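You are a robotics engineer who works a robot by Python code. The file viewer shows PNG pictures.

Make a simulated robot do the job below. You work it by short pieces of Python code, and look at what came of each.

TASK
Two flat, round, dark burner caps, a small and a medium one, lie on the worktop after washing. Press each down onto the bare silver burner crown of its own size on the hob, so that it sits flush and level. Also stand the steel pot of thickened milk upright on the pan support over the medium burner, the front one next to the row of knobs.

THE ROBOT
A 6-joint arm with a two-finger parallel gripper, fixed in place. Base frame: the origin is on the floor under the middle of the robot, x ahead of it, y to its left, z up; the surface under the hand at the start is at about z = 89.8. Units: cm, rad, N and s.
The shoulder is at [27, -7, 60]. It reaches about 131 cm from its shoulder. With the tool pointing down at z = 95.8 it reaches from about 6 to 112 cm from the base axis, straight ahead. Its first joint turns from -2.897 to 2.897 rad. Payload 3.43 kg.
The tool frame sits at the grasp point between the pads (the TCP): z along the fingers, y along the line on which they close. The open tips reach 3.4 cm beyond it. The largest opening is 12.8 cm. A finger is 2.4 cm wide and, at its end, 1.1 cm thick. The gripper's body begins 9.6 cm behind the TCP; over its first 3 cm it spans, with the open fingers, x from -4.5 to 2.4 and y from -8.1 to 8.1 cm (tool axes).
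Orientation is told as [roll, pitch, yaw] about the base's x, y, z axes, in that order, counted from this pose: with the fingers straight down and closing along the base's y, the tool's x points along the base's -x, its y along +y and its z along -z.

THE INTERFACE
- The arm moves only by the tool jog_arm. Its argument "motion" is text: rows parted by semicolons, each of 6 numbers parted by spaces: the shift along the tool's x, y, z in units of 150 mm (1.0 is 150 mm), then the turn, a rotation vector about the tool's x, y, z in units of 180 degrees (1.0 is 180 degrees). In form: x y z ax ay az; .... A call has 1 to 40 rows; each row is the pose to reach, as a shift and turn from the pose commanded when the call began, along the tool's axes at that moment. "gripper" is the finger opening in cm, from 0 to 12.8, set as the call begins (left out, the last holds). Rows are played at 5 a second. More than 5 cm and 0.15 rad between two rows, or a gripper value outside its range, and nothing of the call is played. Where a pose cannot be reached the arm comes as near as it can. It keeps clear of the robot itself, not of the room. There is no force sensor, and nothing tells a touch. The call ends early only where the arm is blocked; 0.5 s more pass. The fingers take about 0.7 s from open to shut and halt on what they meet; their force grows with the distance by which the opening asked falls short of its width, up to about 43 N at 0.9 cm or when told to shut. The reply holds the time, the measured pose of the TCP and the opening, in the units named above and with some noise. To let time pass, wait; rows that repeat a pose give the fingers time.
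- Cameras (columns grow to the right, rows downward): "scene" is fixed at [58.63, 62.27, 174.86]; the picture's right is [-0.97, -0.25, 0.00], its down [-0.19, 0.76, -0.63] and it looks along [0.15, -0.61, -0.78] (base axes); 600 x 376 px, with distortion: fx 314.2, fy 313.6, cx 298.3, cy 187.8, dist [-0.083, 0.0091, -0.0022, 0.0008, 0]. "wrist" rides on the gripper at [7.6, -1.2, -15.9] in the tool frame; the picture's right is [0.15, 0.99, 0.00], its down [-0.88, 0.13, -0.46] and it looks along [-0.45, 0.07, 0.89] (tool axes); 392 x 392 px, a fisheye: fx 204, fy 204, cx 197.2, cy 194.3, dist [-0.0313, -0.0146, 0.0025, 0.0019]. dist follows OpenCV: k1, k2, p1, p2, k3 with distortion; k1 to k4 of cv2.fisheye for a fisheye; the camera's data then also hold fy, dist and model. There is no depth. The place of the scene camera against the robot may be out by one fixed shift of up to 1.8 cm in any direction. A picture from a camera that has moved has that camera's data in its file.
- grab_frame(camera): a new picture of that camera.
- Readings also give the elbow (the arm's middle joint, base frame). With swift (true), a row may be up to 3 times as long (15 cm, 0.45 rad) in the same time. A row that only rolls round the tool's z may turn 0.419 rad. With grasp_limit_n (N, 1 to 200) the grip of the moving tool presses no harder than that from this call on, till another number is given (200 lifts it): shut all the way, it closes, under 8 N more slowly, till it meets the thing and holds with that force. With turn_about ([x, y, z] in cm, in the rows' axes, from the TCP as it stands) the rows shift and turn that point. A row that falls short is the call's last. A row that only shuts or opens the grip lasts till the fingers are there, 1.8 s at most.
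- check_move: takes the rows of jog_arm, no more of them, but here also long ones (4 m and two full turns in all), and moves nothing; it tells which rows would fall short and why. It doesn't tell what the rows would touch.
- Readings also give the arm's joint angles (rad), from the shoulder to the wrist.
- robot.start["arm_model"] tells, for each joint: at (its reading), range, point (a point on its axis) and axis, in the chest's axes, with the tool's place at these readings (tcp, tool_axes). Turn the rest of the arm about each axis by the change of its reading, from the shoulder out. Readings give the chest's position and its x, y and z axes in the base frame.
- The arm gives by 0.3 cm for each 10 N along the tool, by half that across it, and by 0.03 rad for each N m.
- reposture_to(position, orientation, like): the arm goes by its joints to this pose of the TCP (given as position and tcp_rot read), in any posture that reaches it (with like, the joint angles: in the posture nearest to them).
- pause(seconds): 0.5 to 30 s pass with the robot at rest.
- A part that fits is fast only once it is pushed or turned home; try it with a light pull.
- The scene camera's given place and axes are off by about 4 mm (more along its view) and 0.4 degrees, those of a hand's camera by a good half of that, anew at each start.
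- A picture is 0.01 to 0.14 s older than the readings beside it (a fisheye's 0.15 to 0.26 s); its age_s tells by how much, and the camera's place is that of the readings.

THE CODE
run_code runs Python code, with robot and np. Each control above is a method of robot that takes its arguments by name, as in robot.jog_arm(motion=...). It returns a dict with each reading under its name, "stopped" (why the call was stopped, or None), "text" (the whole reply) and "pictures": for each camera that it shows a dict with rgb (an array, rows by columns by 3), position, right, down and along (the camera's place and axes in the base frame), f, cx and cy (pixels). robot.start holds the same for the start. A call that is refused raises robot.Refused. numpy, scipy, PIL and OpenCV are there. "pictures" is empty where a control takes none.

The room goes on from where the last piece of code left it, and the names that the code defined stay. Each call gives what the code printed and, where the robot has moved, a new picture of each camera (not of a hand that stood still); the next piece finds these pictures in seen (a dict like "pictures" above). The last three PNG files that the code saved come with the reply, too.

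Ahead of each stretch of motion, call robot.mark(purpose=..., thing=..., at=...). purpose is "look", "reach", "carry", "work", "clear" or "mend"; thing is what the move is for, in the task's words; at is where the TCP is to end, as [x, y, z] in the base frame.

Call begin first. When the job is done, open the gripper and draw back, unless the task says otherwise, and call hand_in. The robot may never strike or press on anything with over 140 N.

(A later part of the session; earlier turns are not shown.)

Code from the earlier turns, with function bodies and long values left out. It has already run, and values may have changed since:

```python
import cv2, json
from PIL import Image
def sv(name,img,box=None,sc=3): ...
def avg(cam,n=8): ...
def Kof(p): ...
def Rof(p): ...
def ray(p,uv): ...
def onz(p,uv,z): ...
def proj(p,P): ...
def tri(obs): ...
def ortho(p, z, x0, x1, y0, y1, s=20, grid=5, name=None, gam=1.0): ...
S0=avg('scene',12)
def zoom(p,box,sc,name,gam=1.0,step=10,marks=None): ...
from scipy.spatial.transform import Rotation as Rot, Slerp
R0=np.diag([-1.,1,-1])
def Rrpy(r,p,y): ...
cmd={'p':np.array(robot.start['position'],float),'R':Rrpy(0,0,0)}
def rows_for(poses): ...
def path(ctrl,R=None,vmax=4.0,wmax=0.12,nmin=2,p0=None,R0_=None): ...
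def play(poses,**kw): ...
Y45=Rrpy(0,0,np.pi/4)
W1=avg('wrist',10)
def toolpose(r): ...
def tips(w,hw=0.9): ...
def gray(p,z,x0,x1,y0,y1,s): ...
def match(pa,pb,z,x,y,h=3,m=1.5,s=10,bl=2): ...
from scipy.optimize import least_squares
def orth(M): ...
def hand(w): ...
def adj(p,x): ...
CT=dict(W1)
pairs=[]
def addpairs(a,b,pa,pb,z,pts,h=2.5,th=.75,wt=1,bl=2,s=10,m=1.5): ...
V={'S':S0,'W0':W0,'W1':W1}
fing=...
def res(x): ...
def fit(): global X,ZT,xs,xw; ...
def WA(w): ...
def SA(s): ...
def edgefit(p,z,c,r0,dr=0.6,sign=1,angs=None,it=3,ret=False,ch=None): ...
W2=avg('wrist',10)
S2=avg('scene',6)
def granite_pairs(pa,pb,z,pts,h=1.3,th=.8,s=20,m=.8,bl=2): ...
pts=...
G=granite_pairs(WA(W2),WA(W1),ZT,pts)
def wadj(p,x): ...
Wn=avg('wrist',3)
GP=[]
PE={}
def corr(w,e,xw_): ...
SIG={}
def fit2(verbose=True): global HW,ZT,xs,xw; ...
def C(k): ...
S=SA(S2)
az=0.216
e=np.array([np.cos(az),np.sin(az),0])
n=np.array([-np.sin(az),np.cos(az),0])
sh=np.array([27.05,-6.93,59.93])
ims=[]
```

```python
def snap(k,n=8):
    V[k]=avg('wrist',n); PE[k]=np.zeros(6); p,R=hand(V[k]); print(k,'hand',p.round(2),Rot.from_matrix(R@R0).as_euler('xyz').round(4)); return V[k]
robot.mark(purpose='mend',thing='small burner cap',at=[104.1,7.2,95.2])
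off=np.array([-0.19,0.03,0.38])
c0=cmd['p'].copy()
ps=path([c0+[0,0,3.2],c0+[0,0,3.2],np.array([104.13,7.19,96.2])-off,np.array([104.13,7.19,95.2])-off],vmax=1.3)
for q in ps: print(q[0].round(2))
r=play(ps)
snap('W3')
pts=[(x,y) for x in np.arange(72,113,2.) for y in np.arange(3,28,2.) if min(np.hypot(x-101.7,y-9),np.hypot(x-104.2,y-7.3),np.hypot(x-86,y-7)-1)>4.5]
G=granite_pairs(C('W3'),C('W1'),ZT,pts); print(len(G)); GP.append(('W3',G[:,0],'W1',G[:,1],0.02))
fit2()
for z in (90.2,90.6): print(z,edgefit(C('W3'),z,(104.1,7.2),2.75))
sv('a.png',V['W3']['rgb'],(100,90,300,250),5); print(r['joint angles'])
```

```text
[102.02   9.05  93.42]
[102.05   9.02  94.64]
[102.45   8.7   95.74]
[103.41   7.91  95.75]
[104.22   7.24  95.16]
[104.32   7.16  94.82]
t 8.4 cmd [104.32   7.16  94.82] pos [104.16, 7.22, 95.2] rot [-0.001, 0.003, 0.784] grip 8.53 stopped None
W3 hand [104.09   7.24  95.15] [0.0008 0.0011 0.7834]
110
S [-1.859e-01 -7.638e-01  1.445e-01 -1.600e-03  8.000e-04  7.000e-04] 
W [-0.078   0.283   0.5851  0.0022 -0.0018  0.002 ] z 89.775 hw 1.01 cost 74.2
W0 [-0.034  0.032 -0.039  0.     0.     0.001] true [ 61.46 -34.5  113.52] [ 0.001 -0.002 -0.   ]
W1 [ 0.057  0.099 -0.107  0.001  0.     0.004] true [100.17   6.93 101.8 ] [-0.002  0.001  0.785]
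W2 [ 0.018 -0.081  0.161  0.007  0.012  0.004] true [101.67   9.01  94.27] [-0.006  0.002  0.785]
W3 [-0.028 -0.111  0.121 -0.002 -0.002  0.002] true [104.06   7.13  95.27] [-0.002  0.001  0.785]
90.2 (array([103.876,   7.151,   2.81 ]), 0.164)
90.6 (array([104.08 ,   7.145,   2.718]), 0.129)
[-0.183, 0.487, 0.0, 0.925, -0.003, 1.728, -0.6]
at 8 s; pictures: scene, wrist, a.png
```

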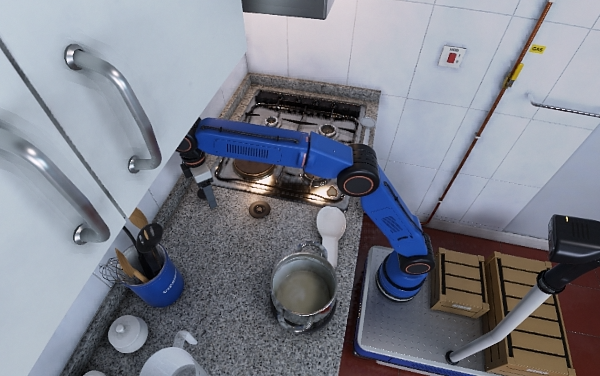

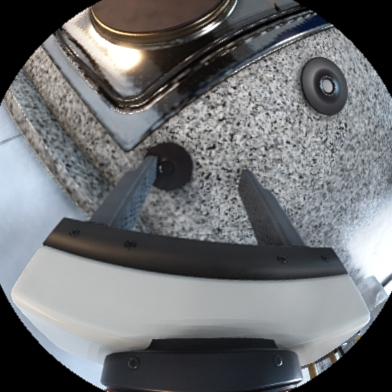

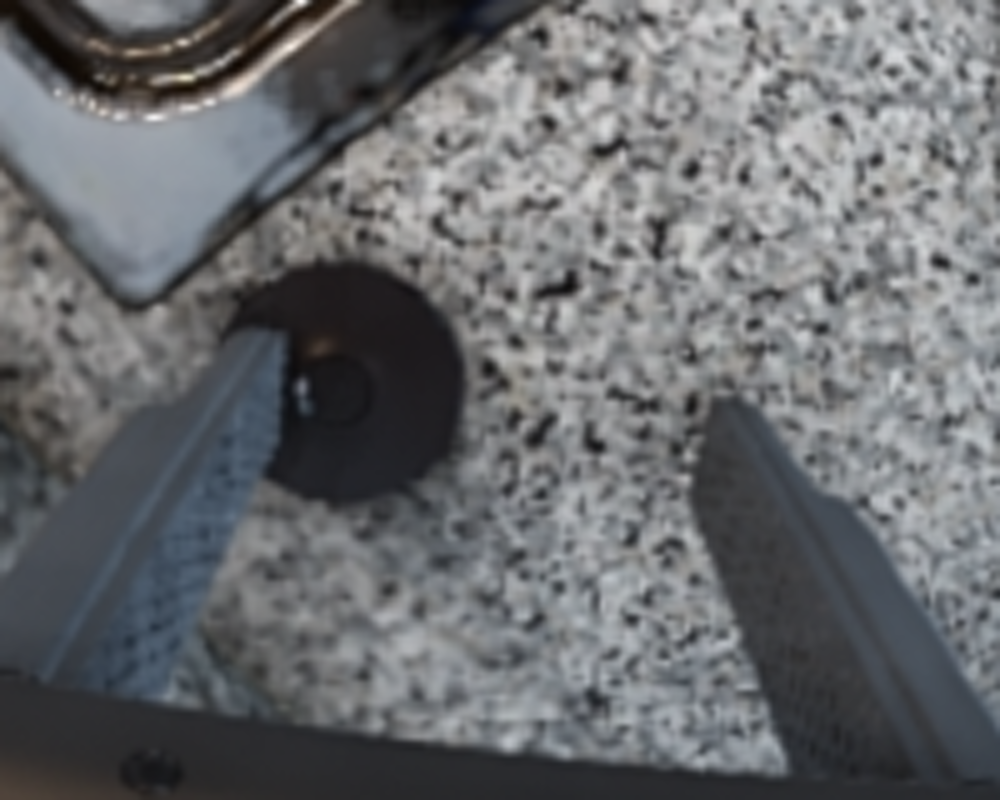

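```python
S3=avg('scene',8)
for z in (90.2,90.6,91.2):
    c=onz(C('W3'),(168,166.6),z)
    print(z,edgefit(C('W3'),z,c[:2],2.75,angs=np.arange(20,250,3)))
a=ortho(C('W3'),90.3,94,116,-3,17,26,grid=2,gam=.7); b=ortho(SA(S3),90.3,94,116,-3,17,26,grid=2,gam=.7)
Image.fromarray(np.hstack([a,b])).save('a.png')
def armview(S_,az,name,o_=4.5):
    S=SA(S_); e=np.array([np.cos(az),np.sin(az),0]); n=np.array([-np.sin(az),np.cos(az),0]); sh=np.array([27.05,-6.93,59.93])
    s=16; rs=np.arange(-5,42,1/s); zs=np.arange(115,65,-1/s); Rr,Z=np.meshgrid(rs,zs)
    P=sh[None]*[1,1,0]+Rr.reshape(-1,1)*e+o_*n+Z.reshape(-1,1)*[0,0,1]
    uv=proj(S,P).astype(np.float32); im=cv2.remap(S['rgb'],uv[:,0].reshape(Z.shape),uv[:,1].reshape(Z.shape),cv2.INTER_CUBIC)
    re=(52.3-27.05-o_*n[0])/e[0]
    cv2.circle(im,(int((re+5)*s),int((115-89.8)*s)),4,(255,0,0),-1); Image.fromarray(im).save(name)
armview(S3,0.183,'b.png')
zoom(S3,(170,130,250,225),9,'c.png',.7,0)
print(r['text'])
```

```text
90.2 (array([106.813,   5.165,   2.81 ]), 0.029)
90.6 (array([106.677,   5.093,   2.754]), 0.025)
91.2 (array([106.475,   4.98 ,   2.672]), 0.024)
time: 8.4
position: [104.16, 7.22, 95.2]
tcp_rot: [-0.001, 0.003, 0.784]
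grip_width: 8.53
joint angles: [-0.183, 0.487, 0.0, 0.925, -0.003, 1.728, -0.6]
elbow: [57.22, -1.18, 108.36]
joints allow a turn about the tool's z of: [3.491, -2.269]
chest position: [27.13, 0.07, 59.83]
chest axes: [[1.0, 0.0, -0.0021], [0.0, 1.0, 0.0002], [0.0021, -0.0002, 1.0]]
at 8 s; pictures: a.png, b.png, c.png
```

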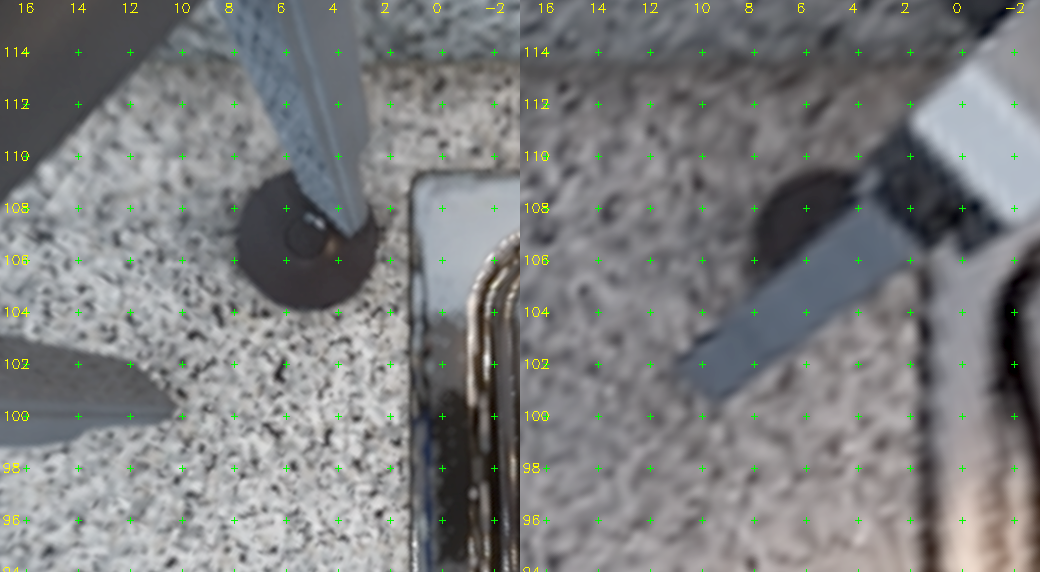

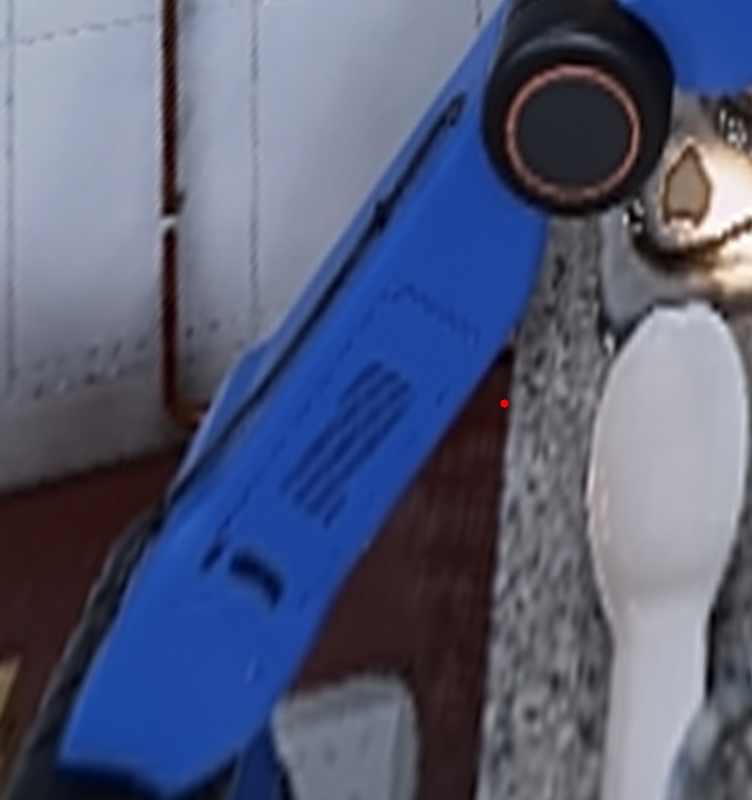

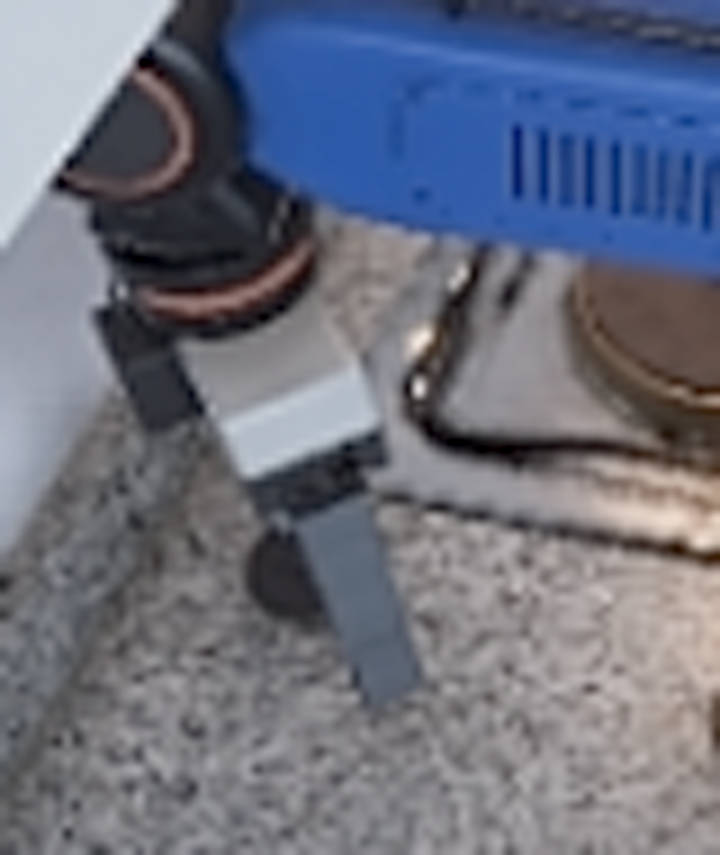

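```python
robot.mark(purpose='mend',thing='small burner cap',at=[104.4,6.4,93.35])
yaw=np.radians(62); Y62=Rrpy(0,0,yaw); d=np.array([np.sin(yaw),-np.cos(yaw)])
xy=np.array([106.76,5.14])-2.6*d; print(xy)
off=np.array([104.06,7.13,95.27])-cmd['p']; print(off)
ps=path([np.r_[xy,95.1]-off],Y62,wmax=.1)
r=play(ps,gripper=12.8)
snap('W4')
pts=[(x,y) for x in np.arange(72,113,2.) for y in np.arange(3,28,2.) if min(np.hypot(x-101.7,y-9),np.hypot(x-106.7,y-5.1),np.hypot(x-86,y-7)-1)>4.5]
G=granite_pairs(C('W4'),C('W1'),ZT,pts); print(len(G)); GP.append(('W4',G[:,0],'W1',G[:,1],0.02))
fit2()
print(edgefit(C('W4'),90.35,(106.76,5.14),2.78))
ortho(C('W4'),90.3,94,116,-5,17,36,grid=2,gam=.7,name='a.png'); print(r['joint angles'])
```

```text
[104.46433626   6.36062606]
[-0.26 -0.03  0.45]
t 9.8 cmd [104.72   6.39  94.65] pos [104.52, 6.45, 94.96] rot [-0.002, 0.0, 1.079] grip 12.81 stopped None
W4 hand [104.42   6.51  94.95] [-0.0017 -0.003   1.0795]
102
S [-2.033e-01 -6.536e-01  1.501e-01 -2.500e-03  6.000e-04  7.000e-04] 
W [-0.1076  0.2937  0.5791  0.0017 -0.0032  0.0015] z 89.767 hw 1.01 cost 100.6
W0 [-0.03   0.035 -0.051 -0.001 -0.     0.001] true [ 61.46 -34.5  113.51] [-0.    -0.002 -0.   ]
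W1 [ 0.051  0.11  -0.155  0.002 -0.     0.004] true [100.16   6.94 101.75] [-0.002  0.     0.785]
W2 [ 0.002 -0.061  0.123  0.007  0.011  0.004] true [101.66   9.02  94.23] [-0.006  0.001  0.785]
W3 [-0.046 -0.09   0.078 -0.001 -0.003  0.002] true [104.04   7.15  95.23] [-0.002  0.     0.785]
W4 [ 0.022 -0.031  0.09  -0.002  0.006  0.   ] true [104.45   6.48  95.04] [2.00e-03 1.00e-03 1.08e+00]
(array([106.73 ,   5.171,   2.765]), 0.022)
[-0.173, 0.489, 0.0, 0.925, -0.002, 1.723, -0.908]
at 10 s; pictures: scene, wrist, a.png
```

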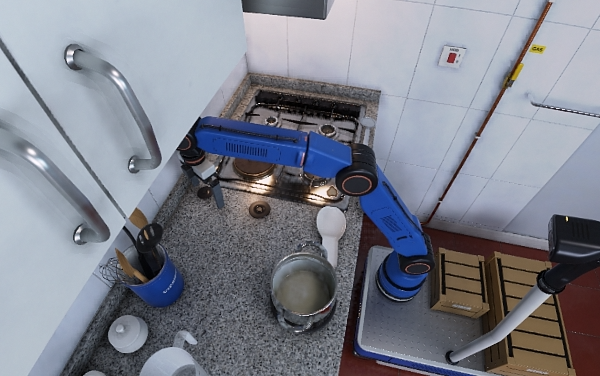

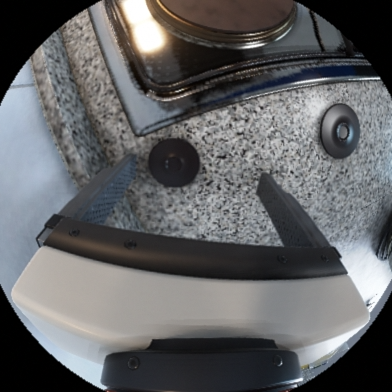

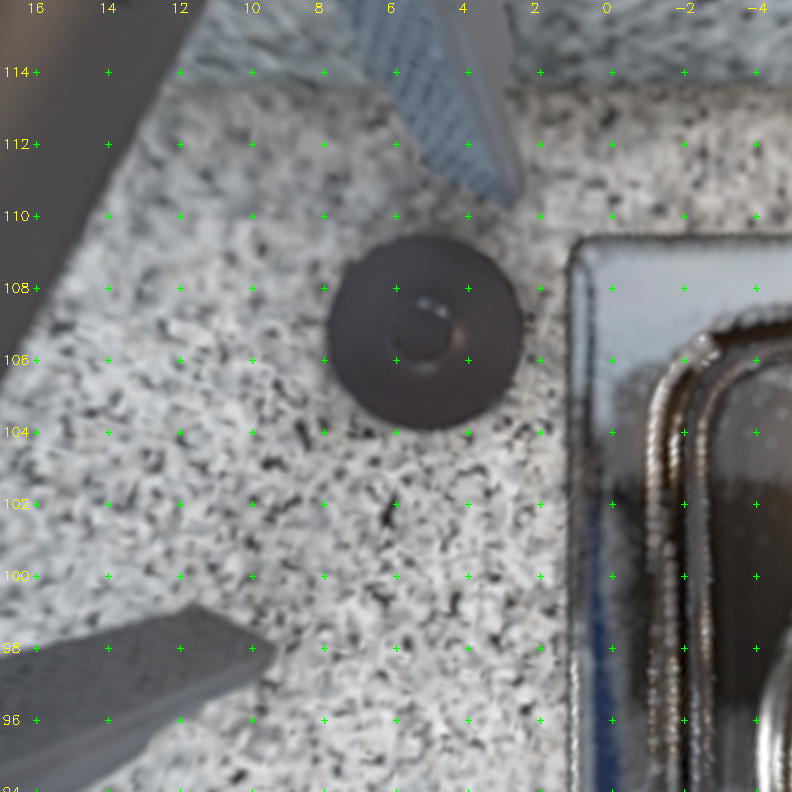

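```python
robot.mark(purpose='reach',thing='small burner cap',at=[104.4,6.4,93.35])
r=play(path([cmd['p']+[-0.04,-0.07,-1.70]],vmax=.9))
if abs(r['position'][2]-93.3)<0.35:
    r=play([(cmd['p'].copy(),cmd['R'])],gripper=0,grasp_limit_n=28)
snap('W5')
pts=[(x,y) for x in np.arange(72,113,2.) for y in np.arange(3,28,2.) if min(np.hypot(x-101.7,y-9),np.hypot(x-104.4,y-6.4),np.hypot(x-86,y-7)-1)>4.5]
G=granite_pairs(C('W5'),C('W1'),ZT,pts); print(len(G)); GP.append(('W5',G[:,0],'W1',G[:,1],0.02))
fit2()
sv('a.png',V['W5']['rgb'],(130,110,270,230),8)
```

```text
t 10.6 cmd [104.68   6.32  92.95] pos [104.62, 6.41, 93.43] rot [0.0, 0.0, 1.079] grip 12.81 stopped None
t 13.7 cmd [104.68   6.32  92.95] pos [104.65, 6.36, 93.43] rot [0.0, 0.002, 1.087] grip 5.45 stopped None
W5 hand [104.47   6.43  93.36] [-4.0000e-04 -1.7000e-03  1.0841e+00]
94
S [-2.671e-01 -7.091e-01  2.065e-01 -1.900e-03  0.000e+00  7.000e-04] 
W [-0.0998  0.3006  0.5706  0.0013 -0.003   0.002 ] z 89.761 hw 1.02 cost 201.0
W0 [-0.023  0.057 -0.056 -0.001 -0.     0.   ] true [ 61.47 -34.48 113.5 ] [ 0.    -0.003 -0.001]
W1 [ 0.057  0.139 -0.188  0.001  0.     0.003] true [100.17   6.97 101.71] [-0.002  0.001  0.785]
W2 [ 0.004 -0.043  0.092  0.007  0.011  0.003] true [101.66   9.04  94.2 ] [-0.006  0.001  0.785]
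W3 [-0.045 -0.069  0.046 -0.002 -0.002  0.002] true [104.04   7.17  95.2 ] [-0.002  0.001  0.785]
W4 [ 0.02  -0.007  0.059 -0.002  0.006 -0.   ] true [104.44   6.5   95.01] [0.003 0.002 1.079]
W5 [-0.011 -0.09   0.091  0.    -0.001  0.002] true [104.46   6.34  93.45] [-1.000e-03 -2.000e-03  1.086e+00]
at 14 s; pictures: scene, wrist, a.png
```

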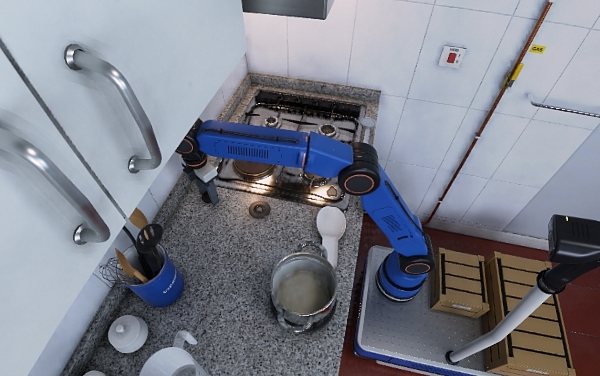

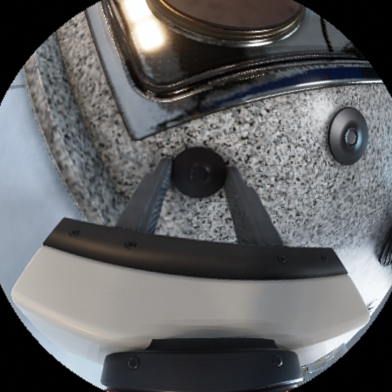

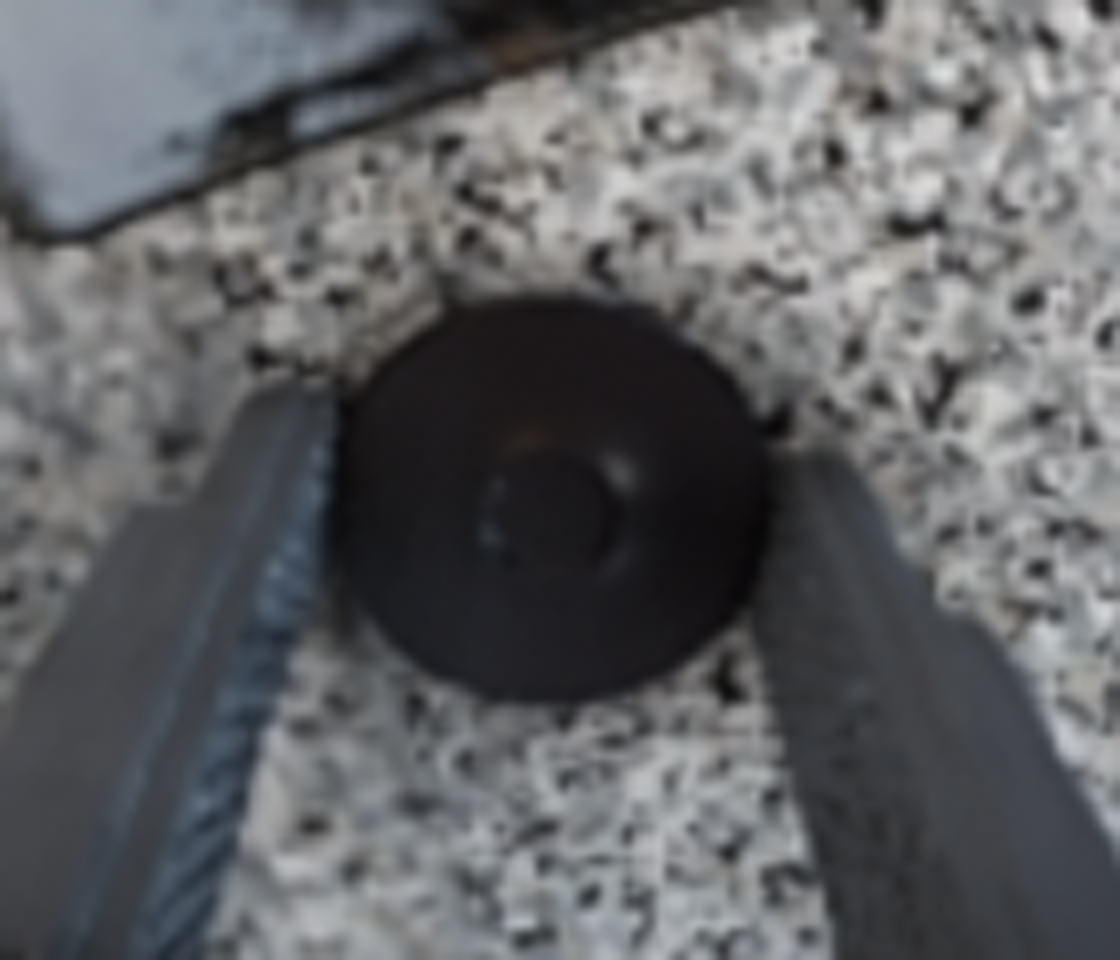

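```python
def truehand(k):
    p,R=hand(V[k]); return p+PE[k][:3],Rot.from_rotvec(PE[k][3:]).as_matrix()@R
p,R=truehand('W5')
angs=np.r_[np.arange(62-50,62+50,3),np.arange(242-50,242+50,3)]
for z in (90.1,90.3,90.5):
    o=edgefit(C('W5'),z,p[:2],2.77,angs=angs); print(z,o,(R.T@(np.r_[o[0][:2],z]-p)).round(3))
print('med',edgefit(C('W5'),90.3,(86.15,7.2),3.6))
a=ortho(SA(S0),92,62,104,-48,-24,22,grid=2,gam=.9); b=ortho(C('W0'),92,62,104,-48,-24,22,grid=2,gam=1.2)
Image.fromarray(np.hstack([a,b])).save('a.png')
zoom(S0,(250,105,350,150),12,'b.png',.8,5)
```

```text
90.1 (array([104.504,   6.482,   2.794]), 0.02) [-0.137  0.033  3.354]
90.3 (array([104.48 ,   6.408,   2.764]), 0.019) [-0.061  0.019  3.154]
90.5 (array([104.457,   6.333,   2.734]), 0.023) [0.015 0.004 2.953]
med (array([86.228,  7.223,  3.611]), 0.028)
at 14 s; pictures: a.png, b.png
```

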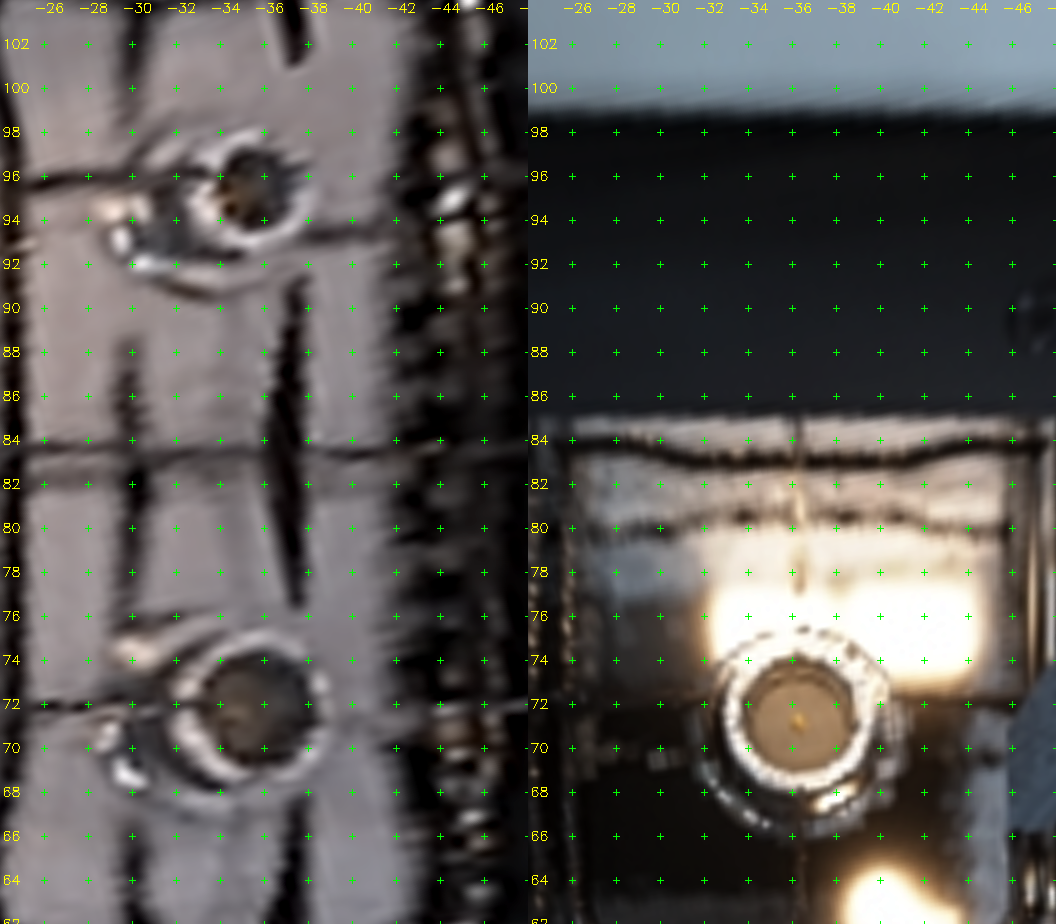

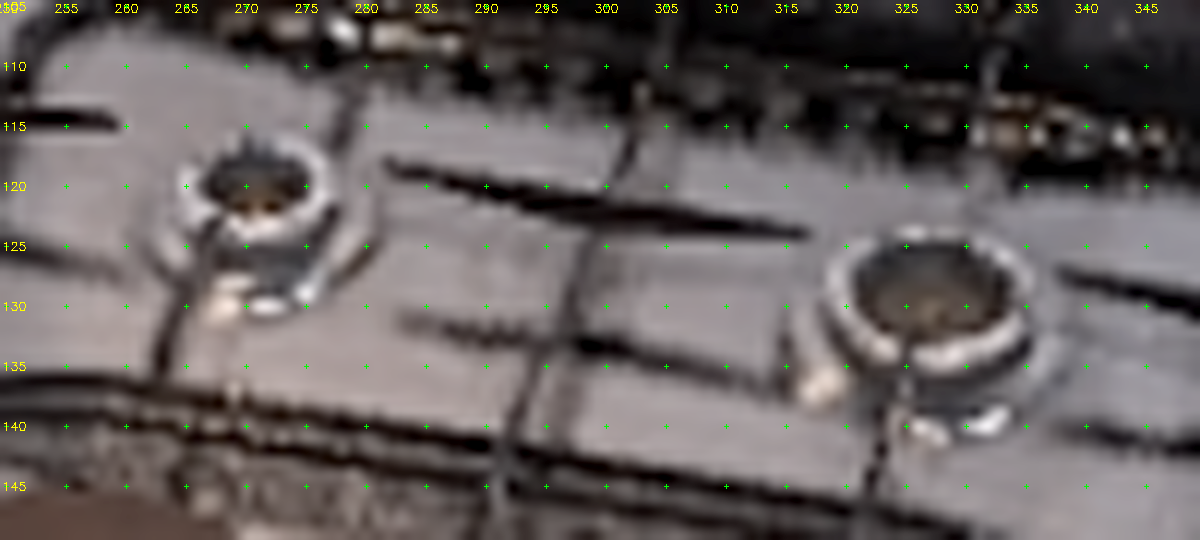

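```python
def elev(p):
    r_=np.hypot(p[0]-27.05,p[1]+6.93); dz=p[2]+25.1-59.93; d=np.hypot(r_,dz)
    return np.degrees(np.arctan2(dz,r_)+np.arccos(min(1,(57.4**2+d*d-48.96**2)/(2*57.4*d))))
off=truehand('W5')[0]-cmd['p']; print(off)
ps=path([np.array(q)-off for q in [(103.3,6.2,99.5),(96.5,3,101),(96.5,-20,101),(97,-31.3,99.7)]],Y45,vmax=3.8)
for q in ps: print((q[0]+off).round(1),round(elev(q[0]+off),1))
robot.mark(purpose='carry',thing='small burner cap',at=[95.6,-36.3,95.0])
r=play(ps)
snap('W6',12); S6=avg('scene',6)
sv('a.png',V['W6']['rgb'],(110,50,270,230),7)
ortho(C('W6'),91.5,84,108,-48,-24,40,grid=2,name='b.png')
```

```text
[-0.22293466  0.0193221   0.50338911]
[104.4   6.3  93.7] 57.7
[104.    6.2  94.9] 57.9
[102.7   5.2  97.1] 59.2
[100.9   2.5  98.8] 61.5
[99.5 -0.9 99.7] 63.4
[ 98.6  -4.6 100.1] 64.8
[ 97.9  -8.3 100.4] 65.6
[ 97.4 -12.  100.5] 65.9
[ 97.1 -15.8 100.5] 65.8
[ 96.9 -19.5 100.4] 65.4
[ 96.8 -23.3 100.3] 64.5
[ 96.9 -27.  100.1] 63.4
[ 96.9 -29.8  99.9] 62.3
[ 97.  -31.1  99.7] 61.7
[ 97.  -31.3  99.7] 61.6
t 17.8 cmd [ 97.22 -31.32  99.2 ] pos [97.08, -31.15, 99.51] rot [-0.002, 0.001, 0.787] grip 5.45 stopped None
W6 hand [ 96.97 -31.1   99.58] [-0.0018 -0.0021  0.7848]
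at 18 s; pictures: scene, wrist, a.png, b.png
```

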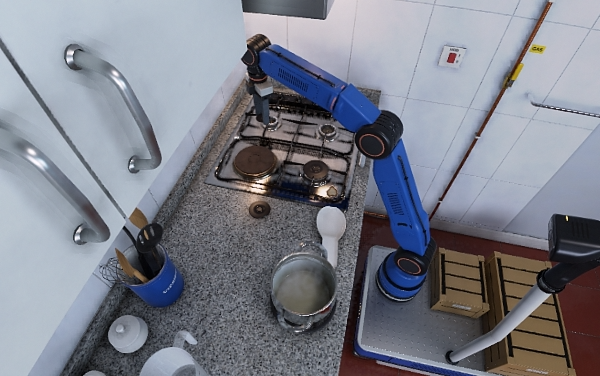

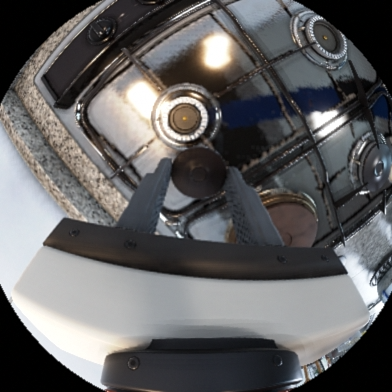

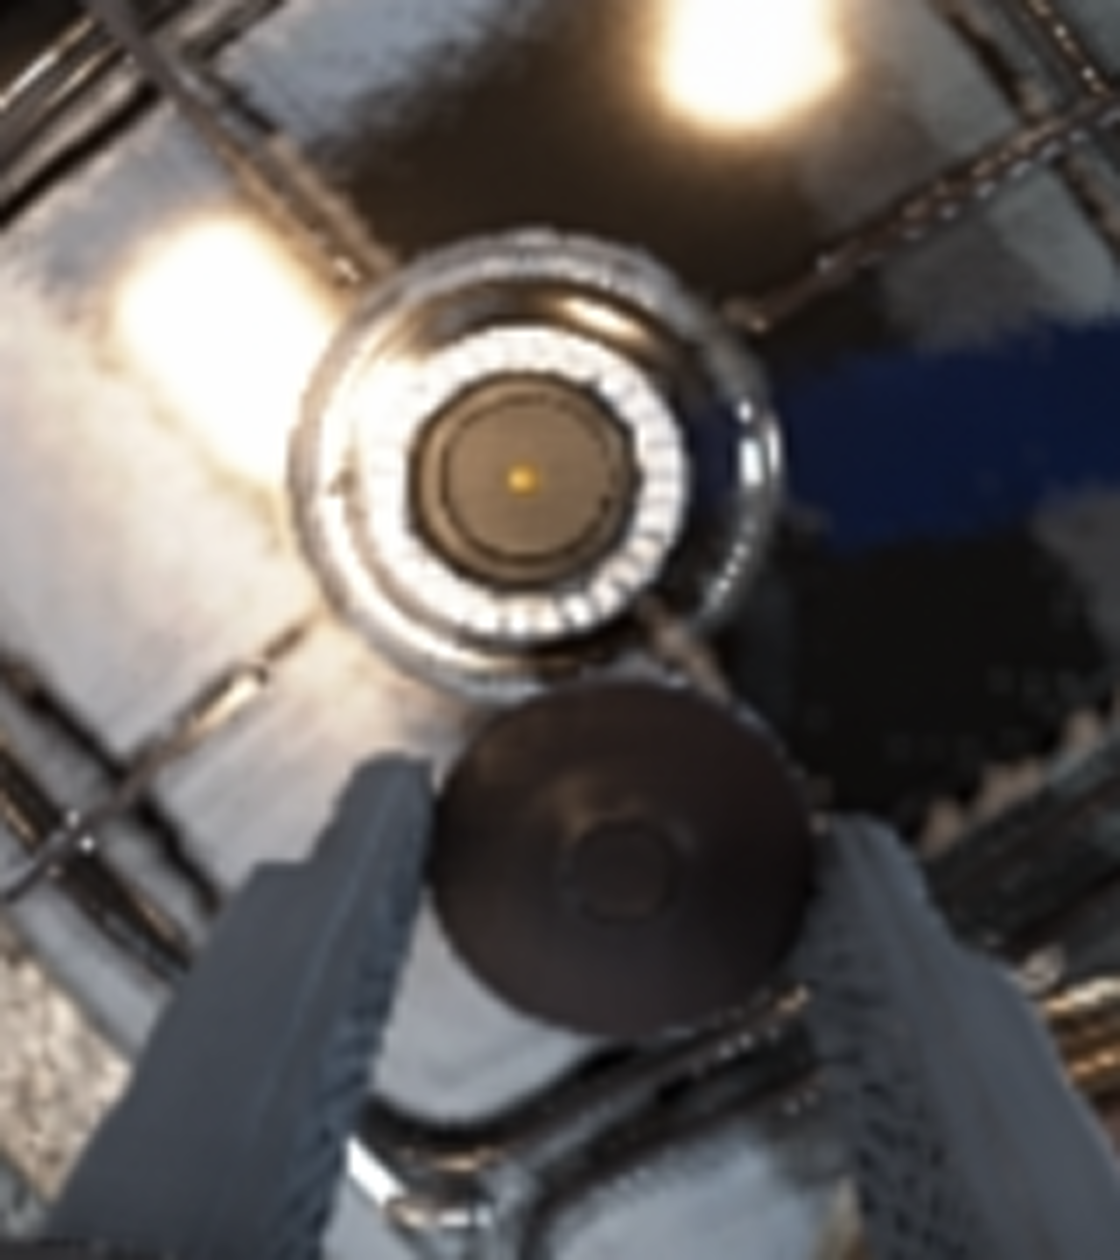

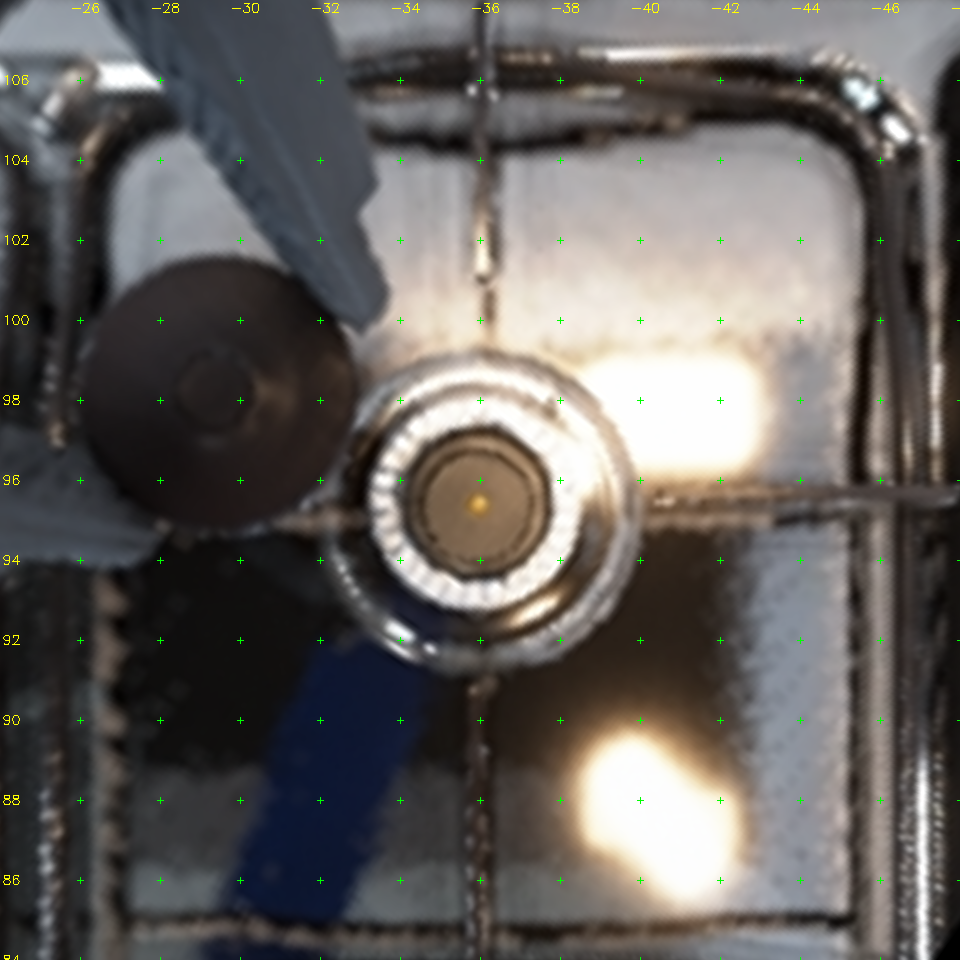

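```python
pts=[(x,y) for x in np.arange(80,113,3.) for y in (-60,-61.5)]+[(111.5,y) for y in np.arange(-60,-30,3.)]
G=granite_pairs(C('W6'),SA(S0),ZT,pts,h=1.6,th=.6,s=10,bl=2.5); print(len(G))
for g in G: print(onz(C('W6'),g[0],ZT).round(1),(onz(SA(S0),g[1],ZT)-onz(C('W6'),g[0],ZT)).round(2))
for z in (91.2,91.6,92.0):
    print(z,'small W6 in',edgefit(C('W6'),z,(95.45,-35.9),1.85,dr=.35),'out',edgefit(C('W6'),z,(95.45,-35.9),2.6,dr=.3,sign=-1,angs=np.arange(40,250,4)),'S',edgefit(SA(S0),z,(95.5,-35.9),1.85))
    print('   med W6',edgefit(C('W6'),z,(71.5,-36),2.6,dr=.7),'W0',edgefit(C('W0'),z,(71.5,-36.3),2.6),'S',edgefit(SA(S0),z,(71.5,-36.3),2.6))
ortho(C('W6'),91.6,62,82,-46,-26,40,grid=2,name='a.png')
zoom(S6,(235,70,300,145),12,'b.png',.7,0)
```

```text
17
[101.  -60.   89.8] [ 0.28 -0.35  0.  ]
[104.  -60.   89.8] [ 0.3  -0.15  0.  ]
[104.  -61.5  89.8] [0.16 0.35 0.  ]
[107.  -60.   89.8] [ 0.21 -0.13  0.  ]
[107.  -61.5  89.8] [0.23 0.27 0.  ]
[110.  -60.   89.8] [ 0.26 -0.28  0.  ]
[110.  -61.5  89.8] [ 0.2 -0.3  0. ]
[111.5 -60.   89.8] [ 0.12 -0.23  0.  ]
[111.5 -57.   89.8] [ 0.12 -0.16  0.  ]
[111.5 -54.   89.8] [ 0.27 -0.33  0.  ]
[111.5 -51.   89.8] [ 0.36 -0.29  0.  ]
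[111.5 -48.   89.8] [ 0.33 -0.08  0.  ]
[111.5 -45.   89.8] [ 0.15 -0.3   0.  ]
[111.5 -42.   89.8] [ 0.21 -0.24  0.  ]
[111.5 -39.   89.8] [ 0.04 -0.07 -0.  ]
[111.5 -36.   89.8] [ 0.08 -0.1   0.  ]
[111.5 -33.   89.8] [ 0.12 -0.26  0.  ]
91.2 small W6 in (array([ 95.448, -35.89 ,   1.971]), 0.025) out (array([ 95.435, -35.902,   2.657]), 0.017) S (array([ 95.696, -36.554,   1.892]), 0.052)
   med W6 (array([ 71.235, -35.969,   2.883]), 0.048) W0 (array([ 71.858, -36.367,   2.722]), 0.039) S (array([ 71.901, -36.603,   2.756]), 0.06)
91.6 small W6 in (array([ 95.404, -35.908,   1.939]), 0.024) out (array([ 95.39 , -35.919,   2.612]), 0.017) S (array([ 95.521, -36.089,   1.883]), 0.051)
   med W6 (array([ 71.593, -35.986,   2.836]), 0.047) W0 (array([ 71.673, -36.361,   2.694]), 0.04) S (array([ 71.843, -36.139,   2.744]), 0.058)
92.0 small W6 in (array([ 95.36 , -35.926,   1.906]), 0.025) out (array([ 95.346, -35.936,   2.568]), 0.017) S (array([ 95.344, -35.617,   1.872]), 0.049)
   med W6 (array([ 71.954, -36.007,   2.789]), 0.045) W0 (array([ 71.487, -36.353,   2.664]), 0.04) S (array([ 71.781, -35.671,   2.733]), 0.059)
at 18 s; pictures: a.png, b.png
```

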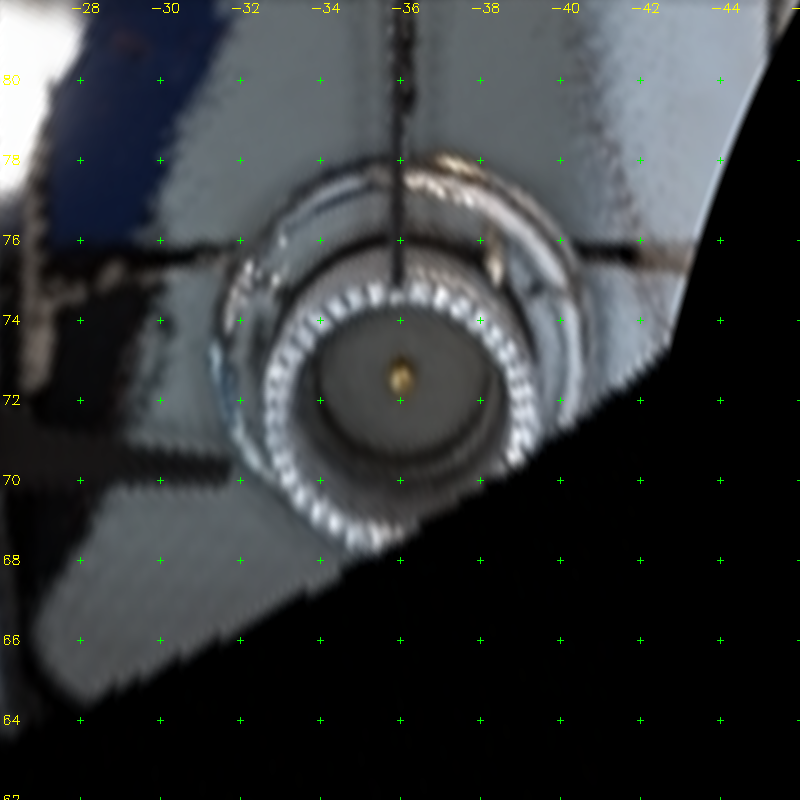

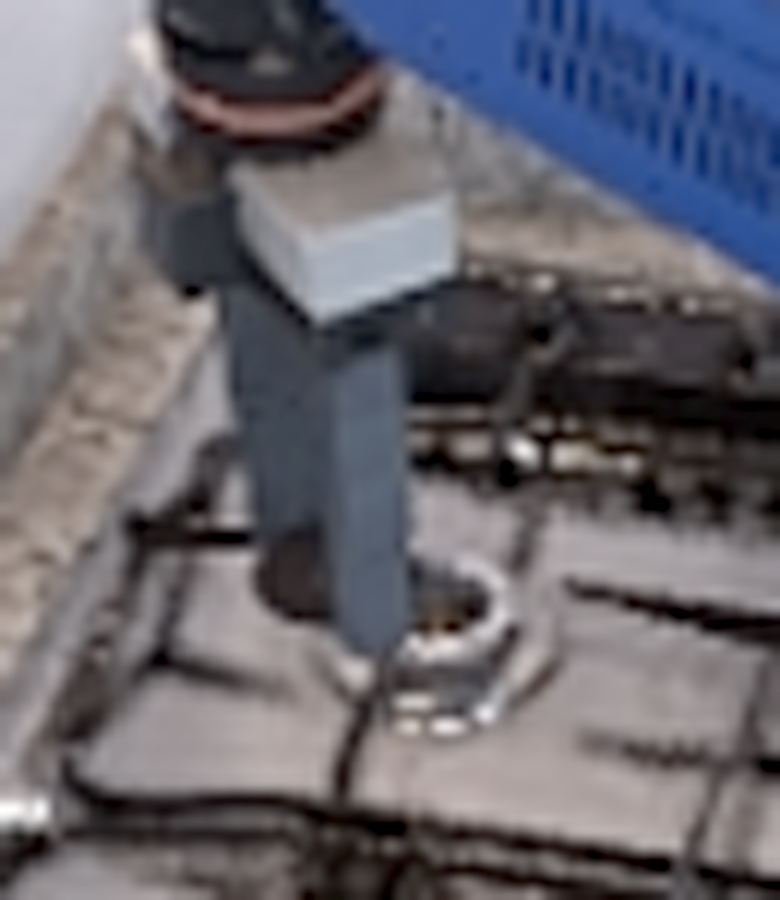

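```python
for z in (90.3,90.6):
    print(z,'base ring',edgefit(C('W6'),z,(95.4,-35.9),4.15,dr=.3,sign=-1,angs=np.arange(80,250,3)))
dl=np.array([-1.58,-4.85,96.0-99.58]); c0=cmd['p'].copy()
r=play(path([c0+dl*[.8,.8,.1],c0+dl*[1,1,.4],c0+dl],vmax=1.8))
snap('W7',12); S7=avg('scene',6)
sv('a.png',V['W7']['rgb'],(130,100,270,230),8)
a=ortho(C('W6'),90.4,87,104,-44,-28,36,grid=2); b=ortho(C('W7'),90.4,87,104,-44,-28,36,grid=2)
Image.fromarray(np.hstack([a,b])).save('b.png')
```

```text
90.3 base ring (array([ 95.302, -36.073,   4.168]), 0.064)
90.6 base ring (array([ 95.269, -36.085,   4.116]), 0.068)
t 19.4 cmd [ 95.64 -36.17  95.62] pos [95.48, -36.07, 95.98] rot [-0.002, 0.001, 0.787] grip 5.45 stopped None
W7 hand [ 95.41 -36.    96.07] [-0.0015 -0.0037  0.7852]
at 19 s; pictures: scene, wrist, a.png, b.png
```

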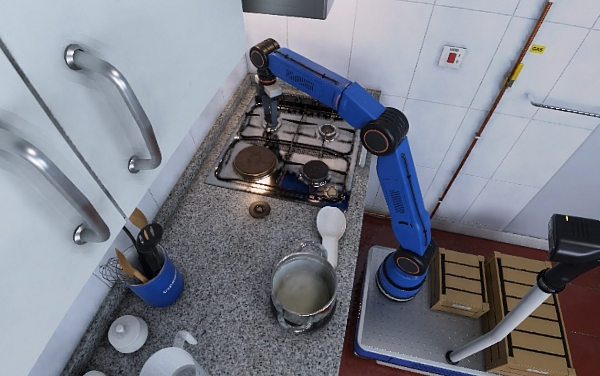

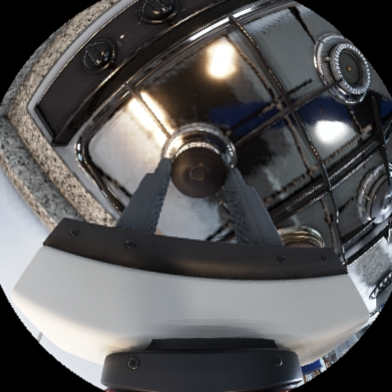

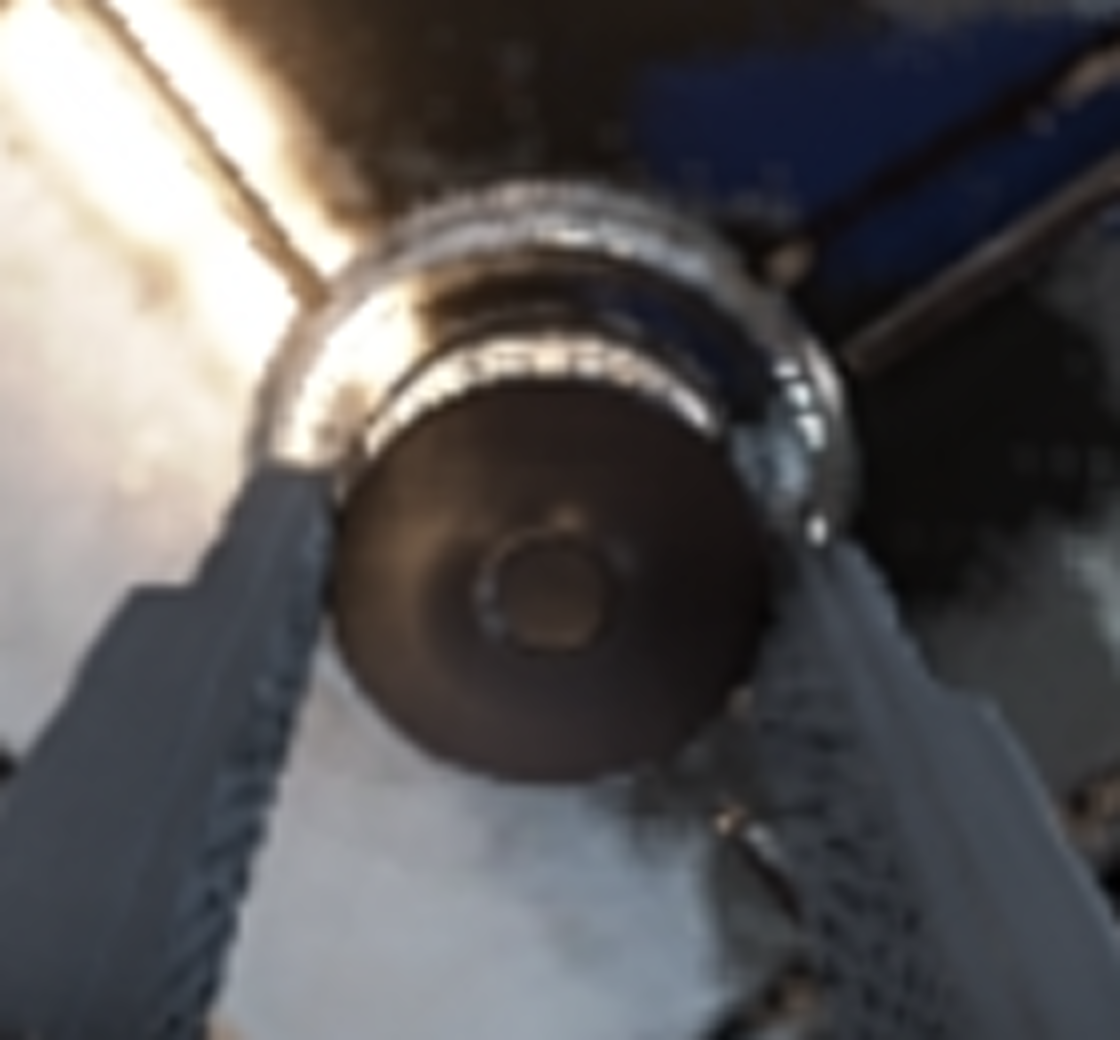

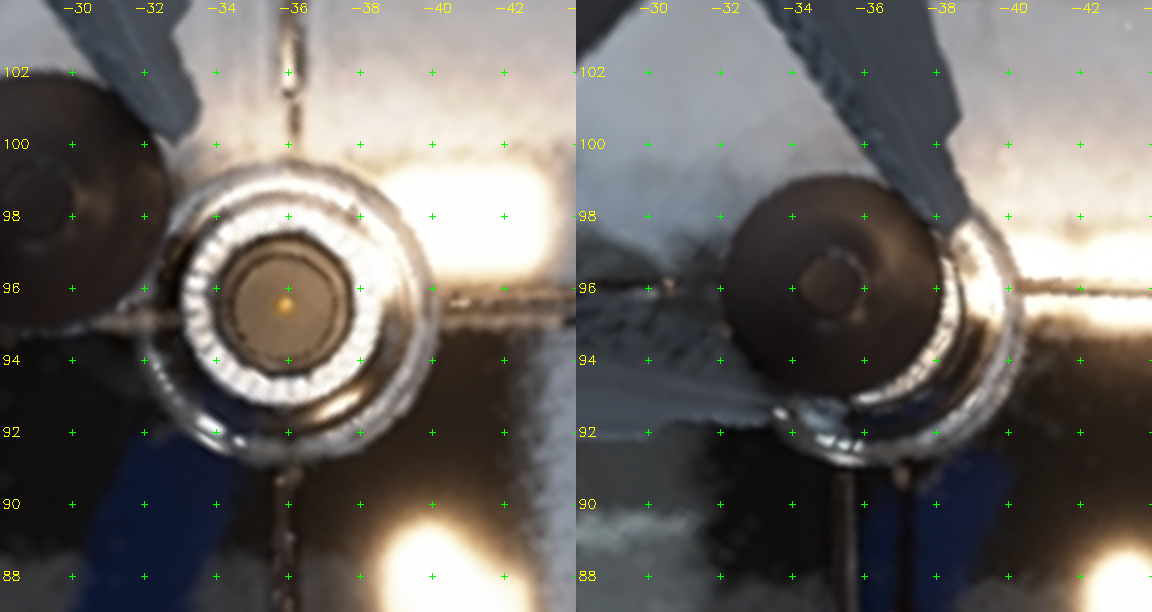

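```python
def arcfit(p,z,c,r0,angs,sign=-1,dr=.25):
    E=edgefit(p,z,c,r0,dr=dr,sign=sign,angs=angs,it=1,ret=True)[2]
    o=least_squares(lambda x:np.hypot(*(E-x[:2]).T)-r0,np.array(c,float),loss='cauchy',f_scale=.04); return o.x.round(3),np.median(abs(o.fun)).round(3)
print('crown arc W7',arcfit(C('W7'),91.6,(95.4,-36.0),2.61,np.arange(185,280,2)))
print('crown arc W6',arcfit(C('W6'),91.6,(95.4,-35.9),2.61,np.arange(185,250,2)))
pts=[(x,y) for x in np.arange(88,113,2.) for y in (-60.,-61)]+[(111.5,y) for y in np.arange(-60,-30,2.)]
G=granite_pairs(C('W7'),C('W6'),ZT,pts,h=1.2,th=.8); print(len(G))
D=np.array([onz(C('W6'),g[1],ZT)-onz(C('W7'),g[0],ZT) for g in G]); print(np.c_[onz(C('W7'),G[:,0],ZT)[:,:2],D[:,:2]].round(2))
p,R=hand(V['W7']); zc=p[2]-3.15
print('cap',edgefit(C('W7'),zc,p[:2],2.76,dr=.3,angs=np.r_[np.arange(0,90,3),np.arange(190,270,3)]),p)
```

```text
crown arc W7 (array([ 95.325, -36.194]), np.float64(0.018))
crown arc W6 (array([ 95.383, -35.921]), np.float64(0.01))
21
[[ 1.020e+02 -6.000e+01  9.000e-02 -0.000e+00]
 [ 1.040e+02 -6.000e+01  1.100e-01  0.000e+00]
 [ 1.060e+02 -6.000e+01  1.300e-01 -2.000e-02]
 [ 1.060e+02 -6.100e+01  1.200e-01 -1.000e-02]
 [ 1.080e+02 -6.000e+01  1.400e-01 -3.000e-02]
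 [ 1.080e+02 -6.100e+01  1.400e-01 -3.000e-02]
 [ 1.100e+02 -6.000e+01  1.700e-01 -1.000e-02]
 [ 1.100e+02 -6.100e+01  1.500e-01 -2.000e-02]
 [ 1.120e+02 -6.000e+01  2.100e-01 -3.000e-02]
 [ 1.120e+02 -6.100e+01  2.100e-01 -4.000e-02]
 [ 1.115e+02 -6.000e+01  2.100e-01 -3.000e-02]
 [ 1.115e+02 -5.800e+01  1.700e-01  0.000e+00]
 [ 1.115e+02 -5.600e+01  2.000e-01  3.000e-02]
 [ 1.115e+02 -5.400e+01  2.100e-01  4.000e-02]
 [ 1.115e+02 -5.200e+01  2.100e-01  6.000e-02]
 [ 1.115e+02 -5.000e+01  1.800e-01  8.000e-02]
 [ 1.115e+02 -4.800e+01  2.000e-01  1.200e-01]
 [ 1.115e+02 -4.600e+01  2.000e-01  1.300e-01]
 [ 1.115e+02 -4.400e+01  1.700e-01  1.500e-01]
 [ 1.115e+02 -4.200e+01  1.800e-01  1.700e-01]
 [ 1.115e+02 -4.000e+01  1.700e-01  1.800e-01]]
cap (array([ 95.478, -35.967,   2.743]), 0.016) [ 95.4057124  -36.00371043  96.06659115]
at 19 s; pictures: none, as the robot has not moved
```

```python
robot.mark(purpose='work',thing='small burner cap onto the small crown',at=[95.3,-36.2,95.1])
c0=cmd['p'].copy(); dxy=np.array([-0.11,-0.17,0])
ps=[(c0+dxy*a+[0,0,-dz],cmd['R']) for a,dz in [(.7,.15),(1,.45),(1,.8),(1,1.1),(1,1.35),(1,1.5)]]
r=play(ps)
snap('W8',10)
def capchk(k,zc_tool=3.15,r0=2.76):
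    p,R=hand(V[k]); o=edgefit(C(k),p[2]-zc_tool,p[:2],r0,dr=.3,angs=np.r_[np.arange(0,90,3),np.arange(190,270,3)])
    print('cap',o,'tool',(R.T@(np.r_[o[0][:2],p[2]-zc_tool]-p)).round(3))
capchk('W8')
G=granite_pairs(C('W8'),C('W7'),ZT,pts,h=1.2,th=.8)
D=np.array([onz(C('W7'),g[1],ZT)-onz(C('W8'),g[0],ZT) for g in G]); print(np.c_[onz(C('W8'),G[:,0],ZT)[:,:2],D[:,:2]].round(2)[::3].tolist())
sv('a.png',V['W8']['rgb'],(130,100,270,230),8)
```

```text
t 20.7 cmd [ 95.53 -36.34  94.12] pos [95.38, -36.28, 95.06] rot [-0.01, -0.003, 0.785] grip 5.45 stopped None
W8 hand [ 95.38 -36.27  95.06] [-0.0102 -0.0019  0.7846]
cap (array([ 95.484, -36.222,   2.733]), 0.016) tool [-0.108 -0.007  3.15 ]
[[92.0, -61.0, -0.04, -0.36], [98.0, -61.0, -0.15, 0.35], [102.0, -60.0, -0.18, 0.31], [104.0, -61.0, -0.18, 0.34], [108.0, -60.0, -0.21, 0.32], [110.0, -61.0, -0.23, 0.32], [111.5, -60.0, -0.26, 0.33], [111.5, -54.0, -0.23, 0.27], [111.5, -48.0, -0.23, 0.2], [111.5, -42.0, -0.23, 0.15]]
at 21 s; pictures: scene, wrist, a.png
```

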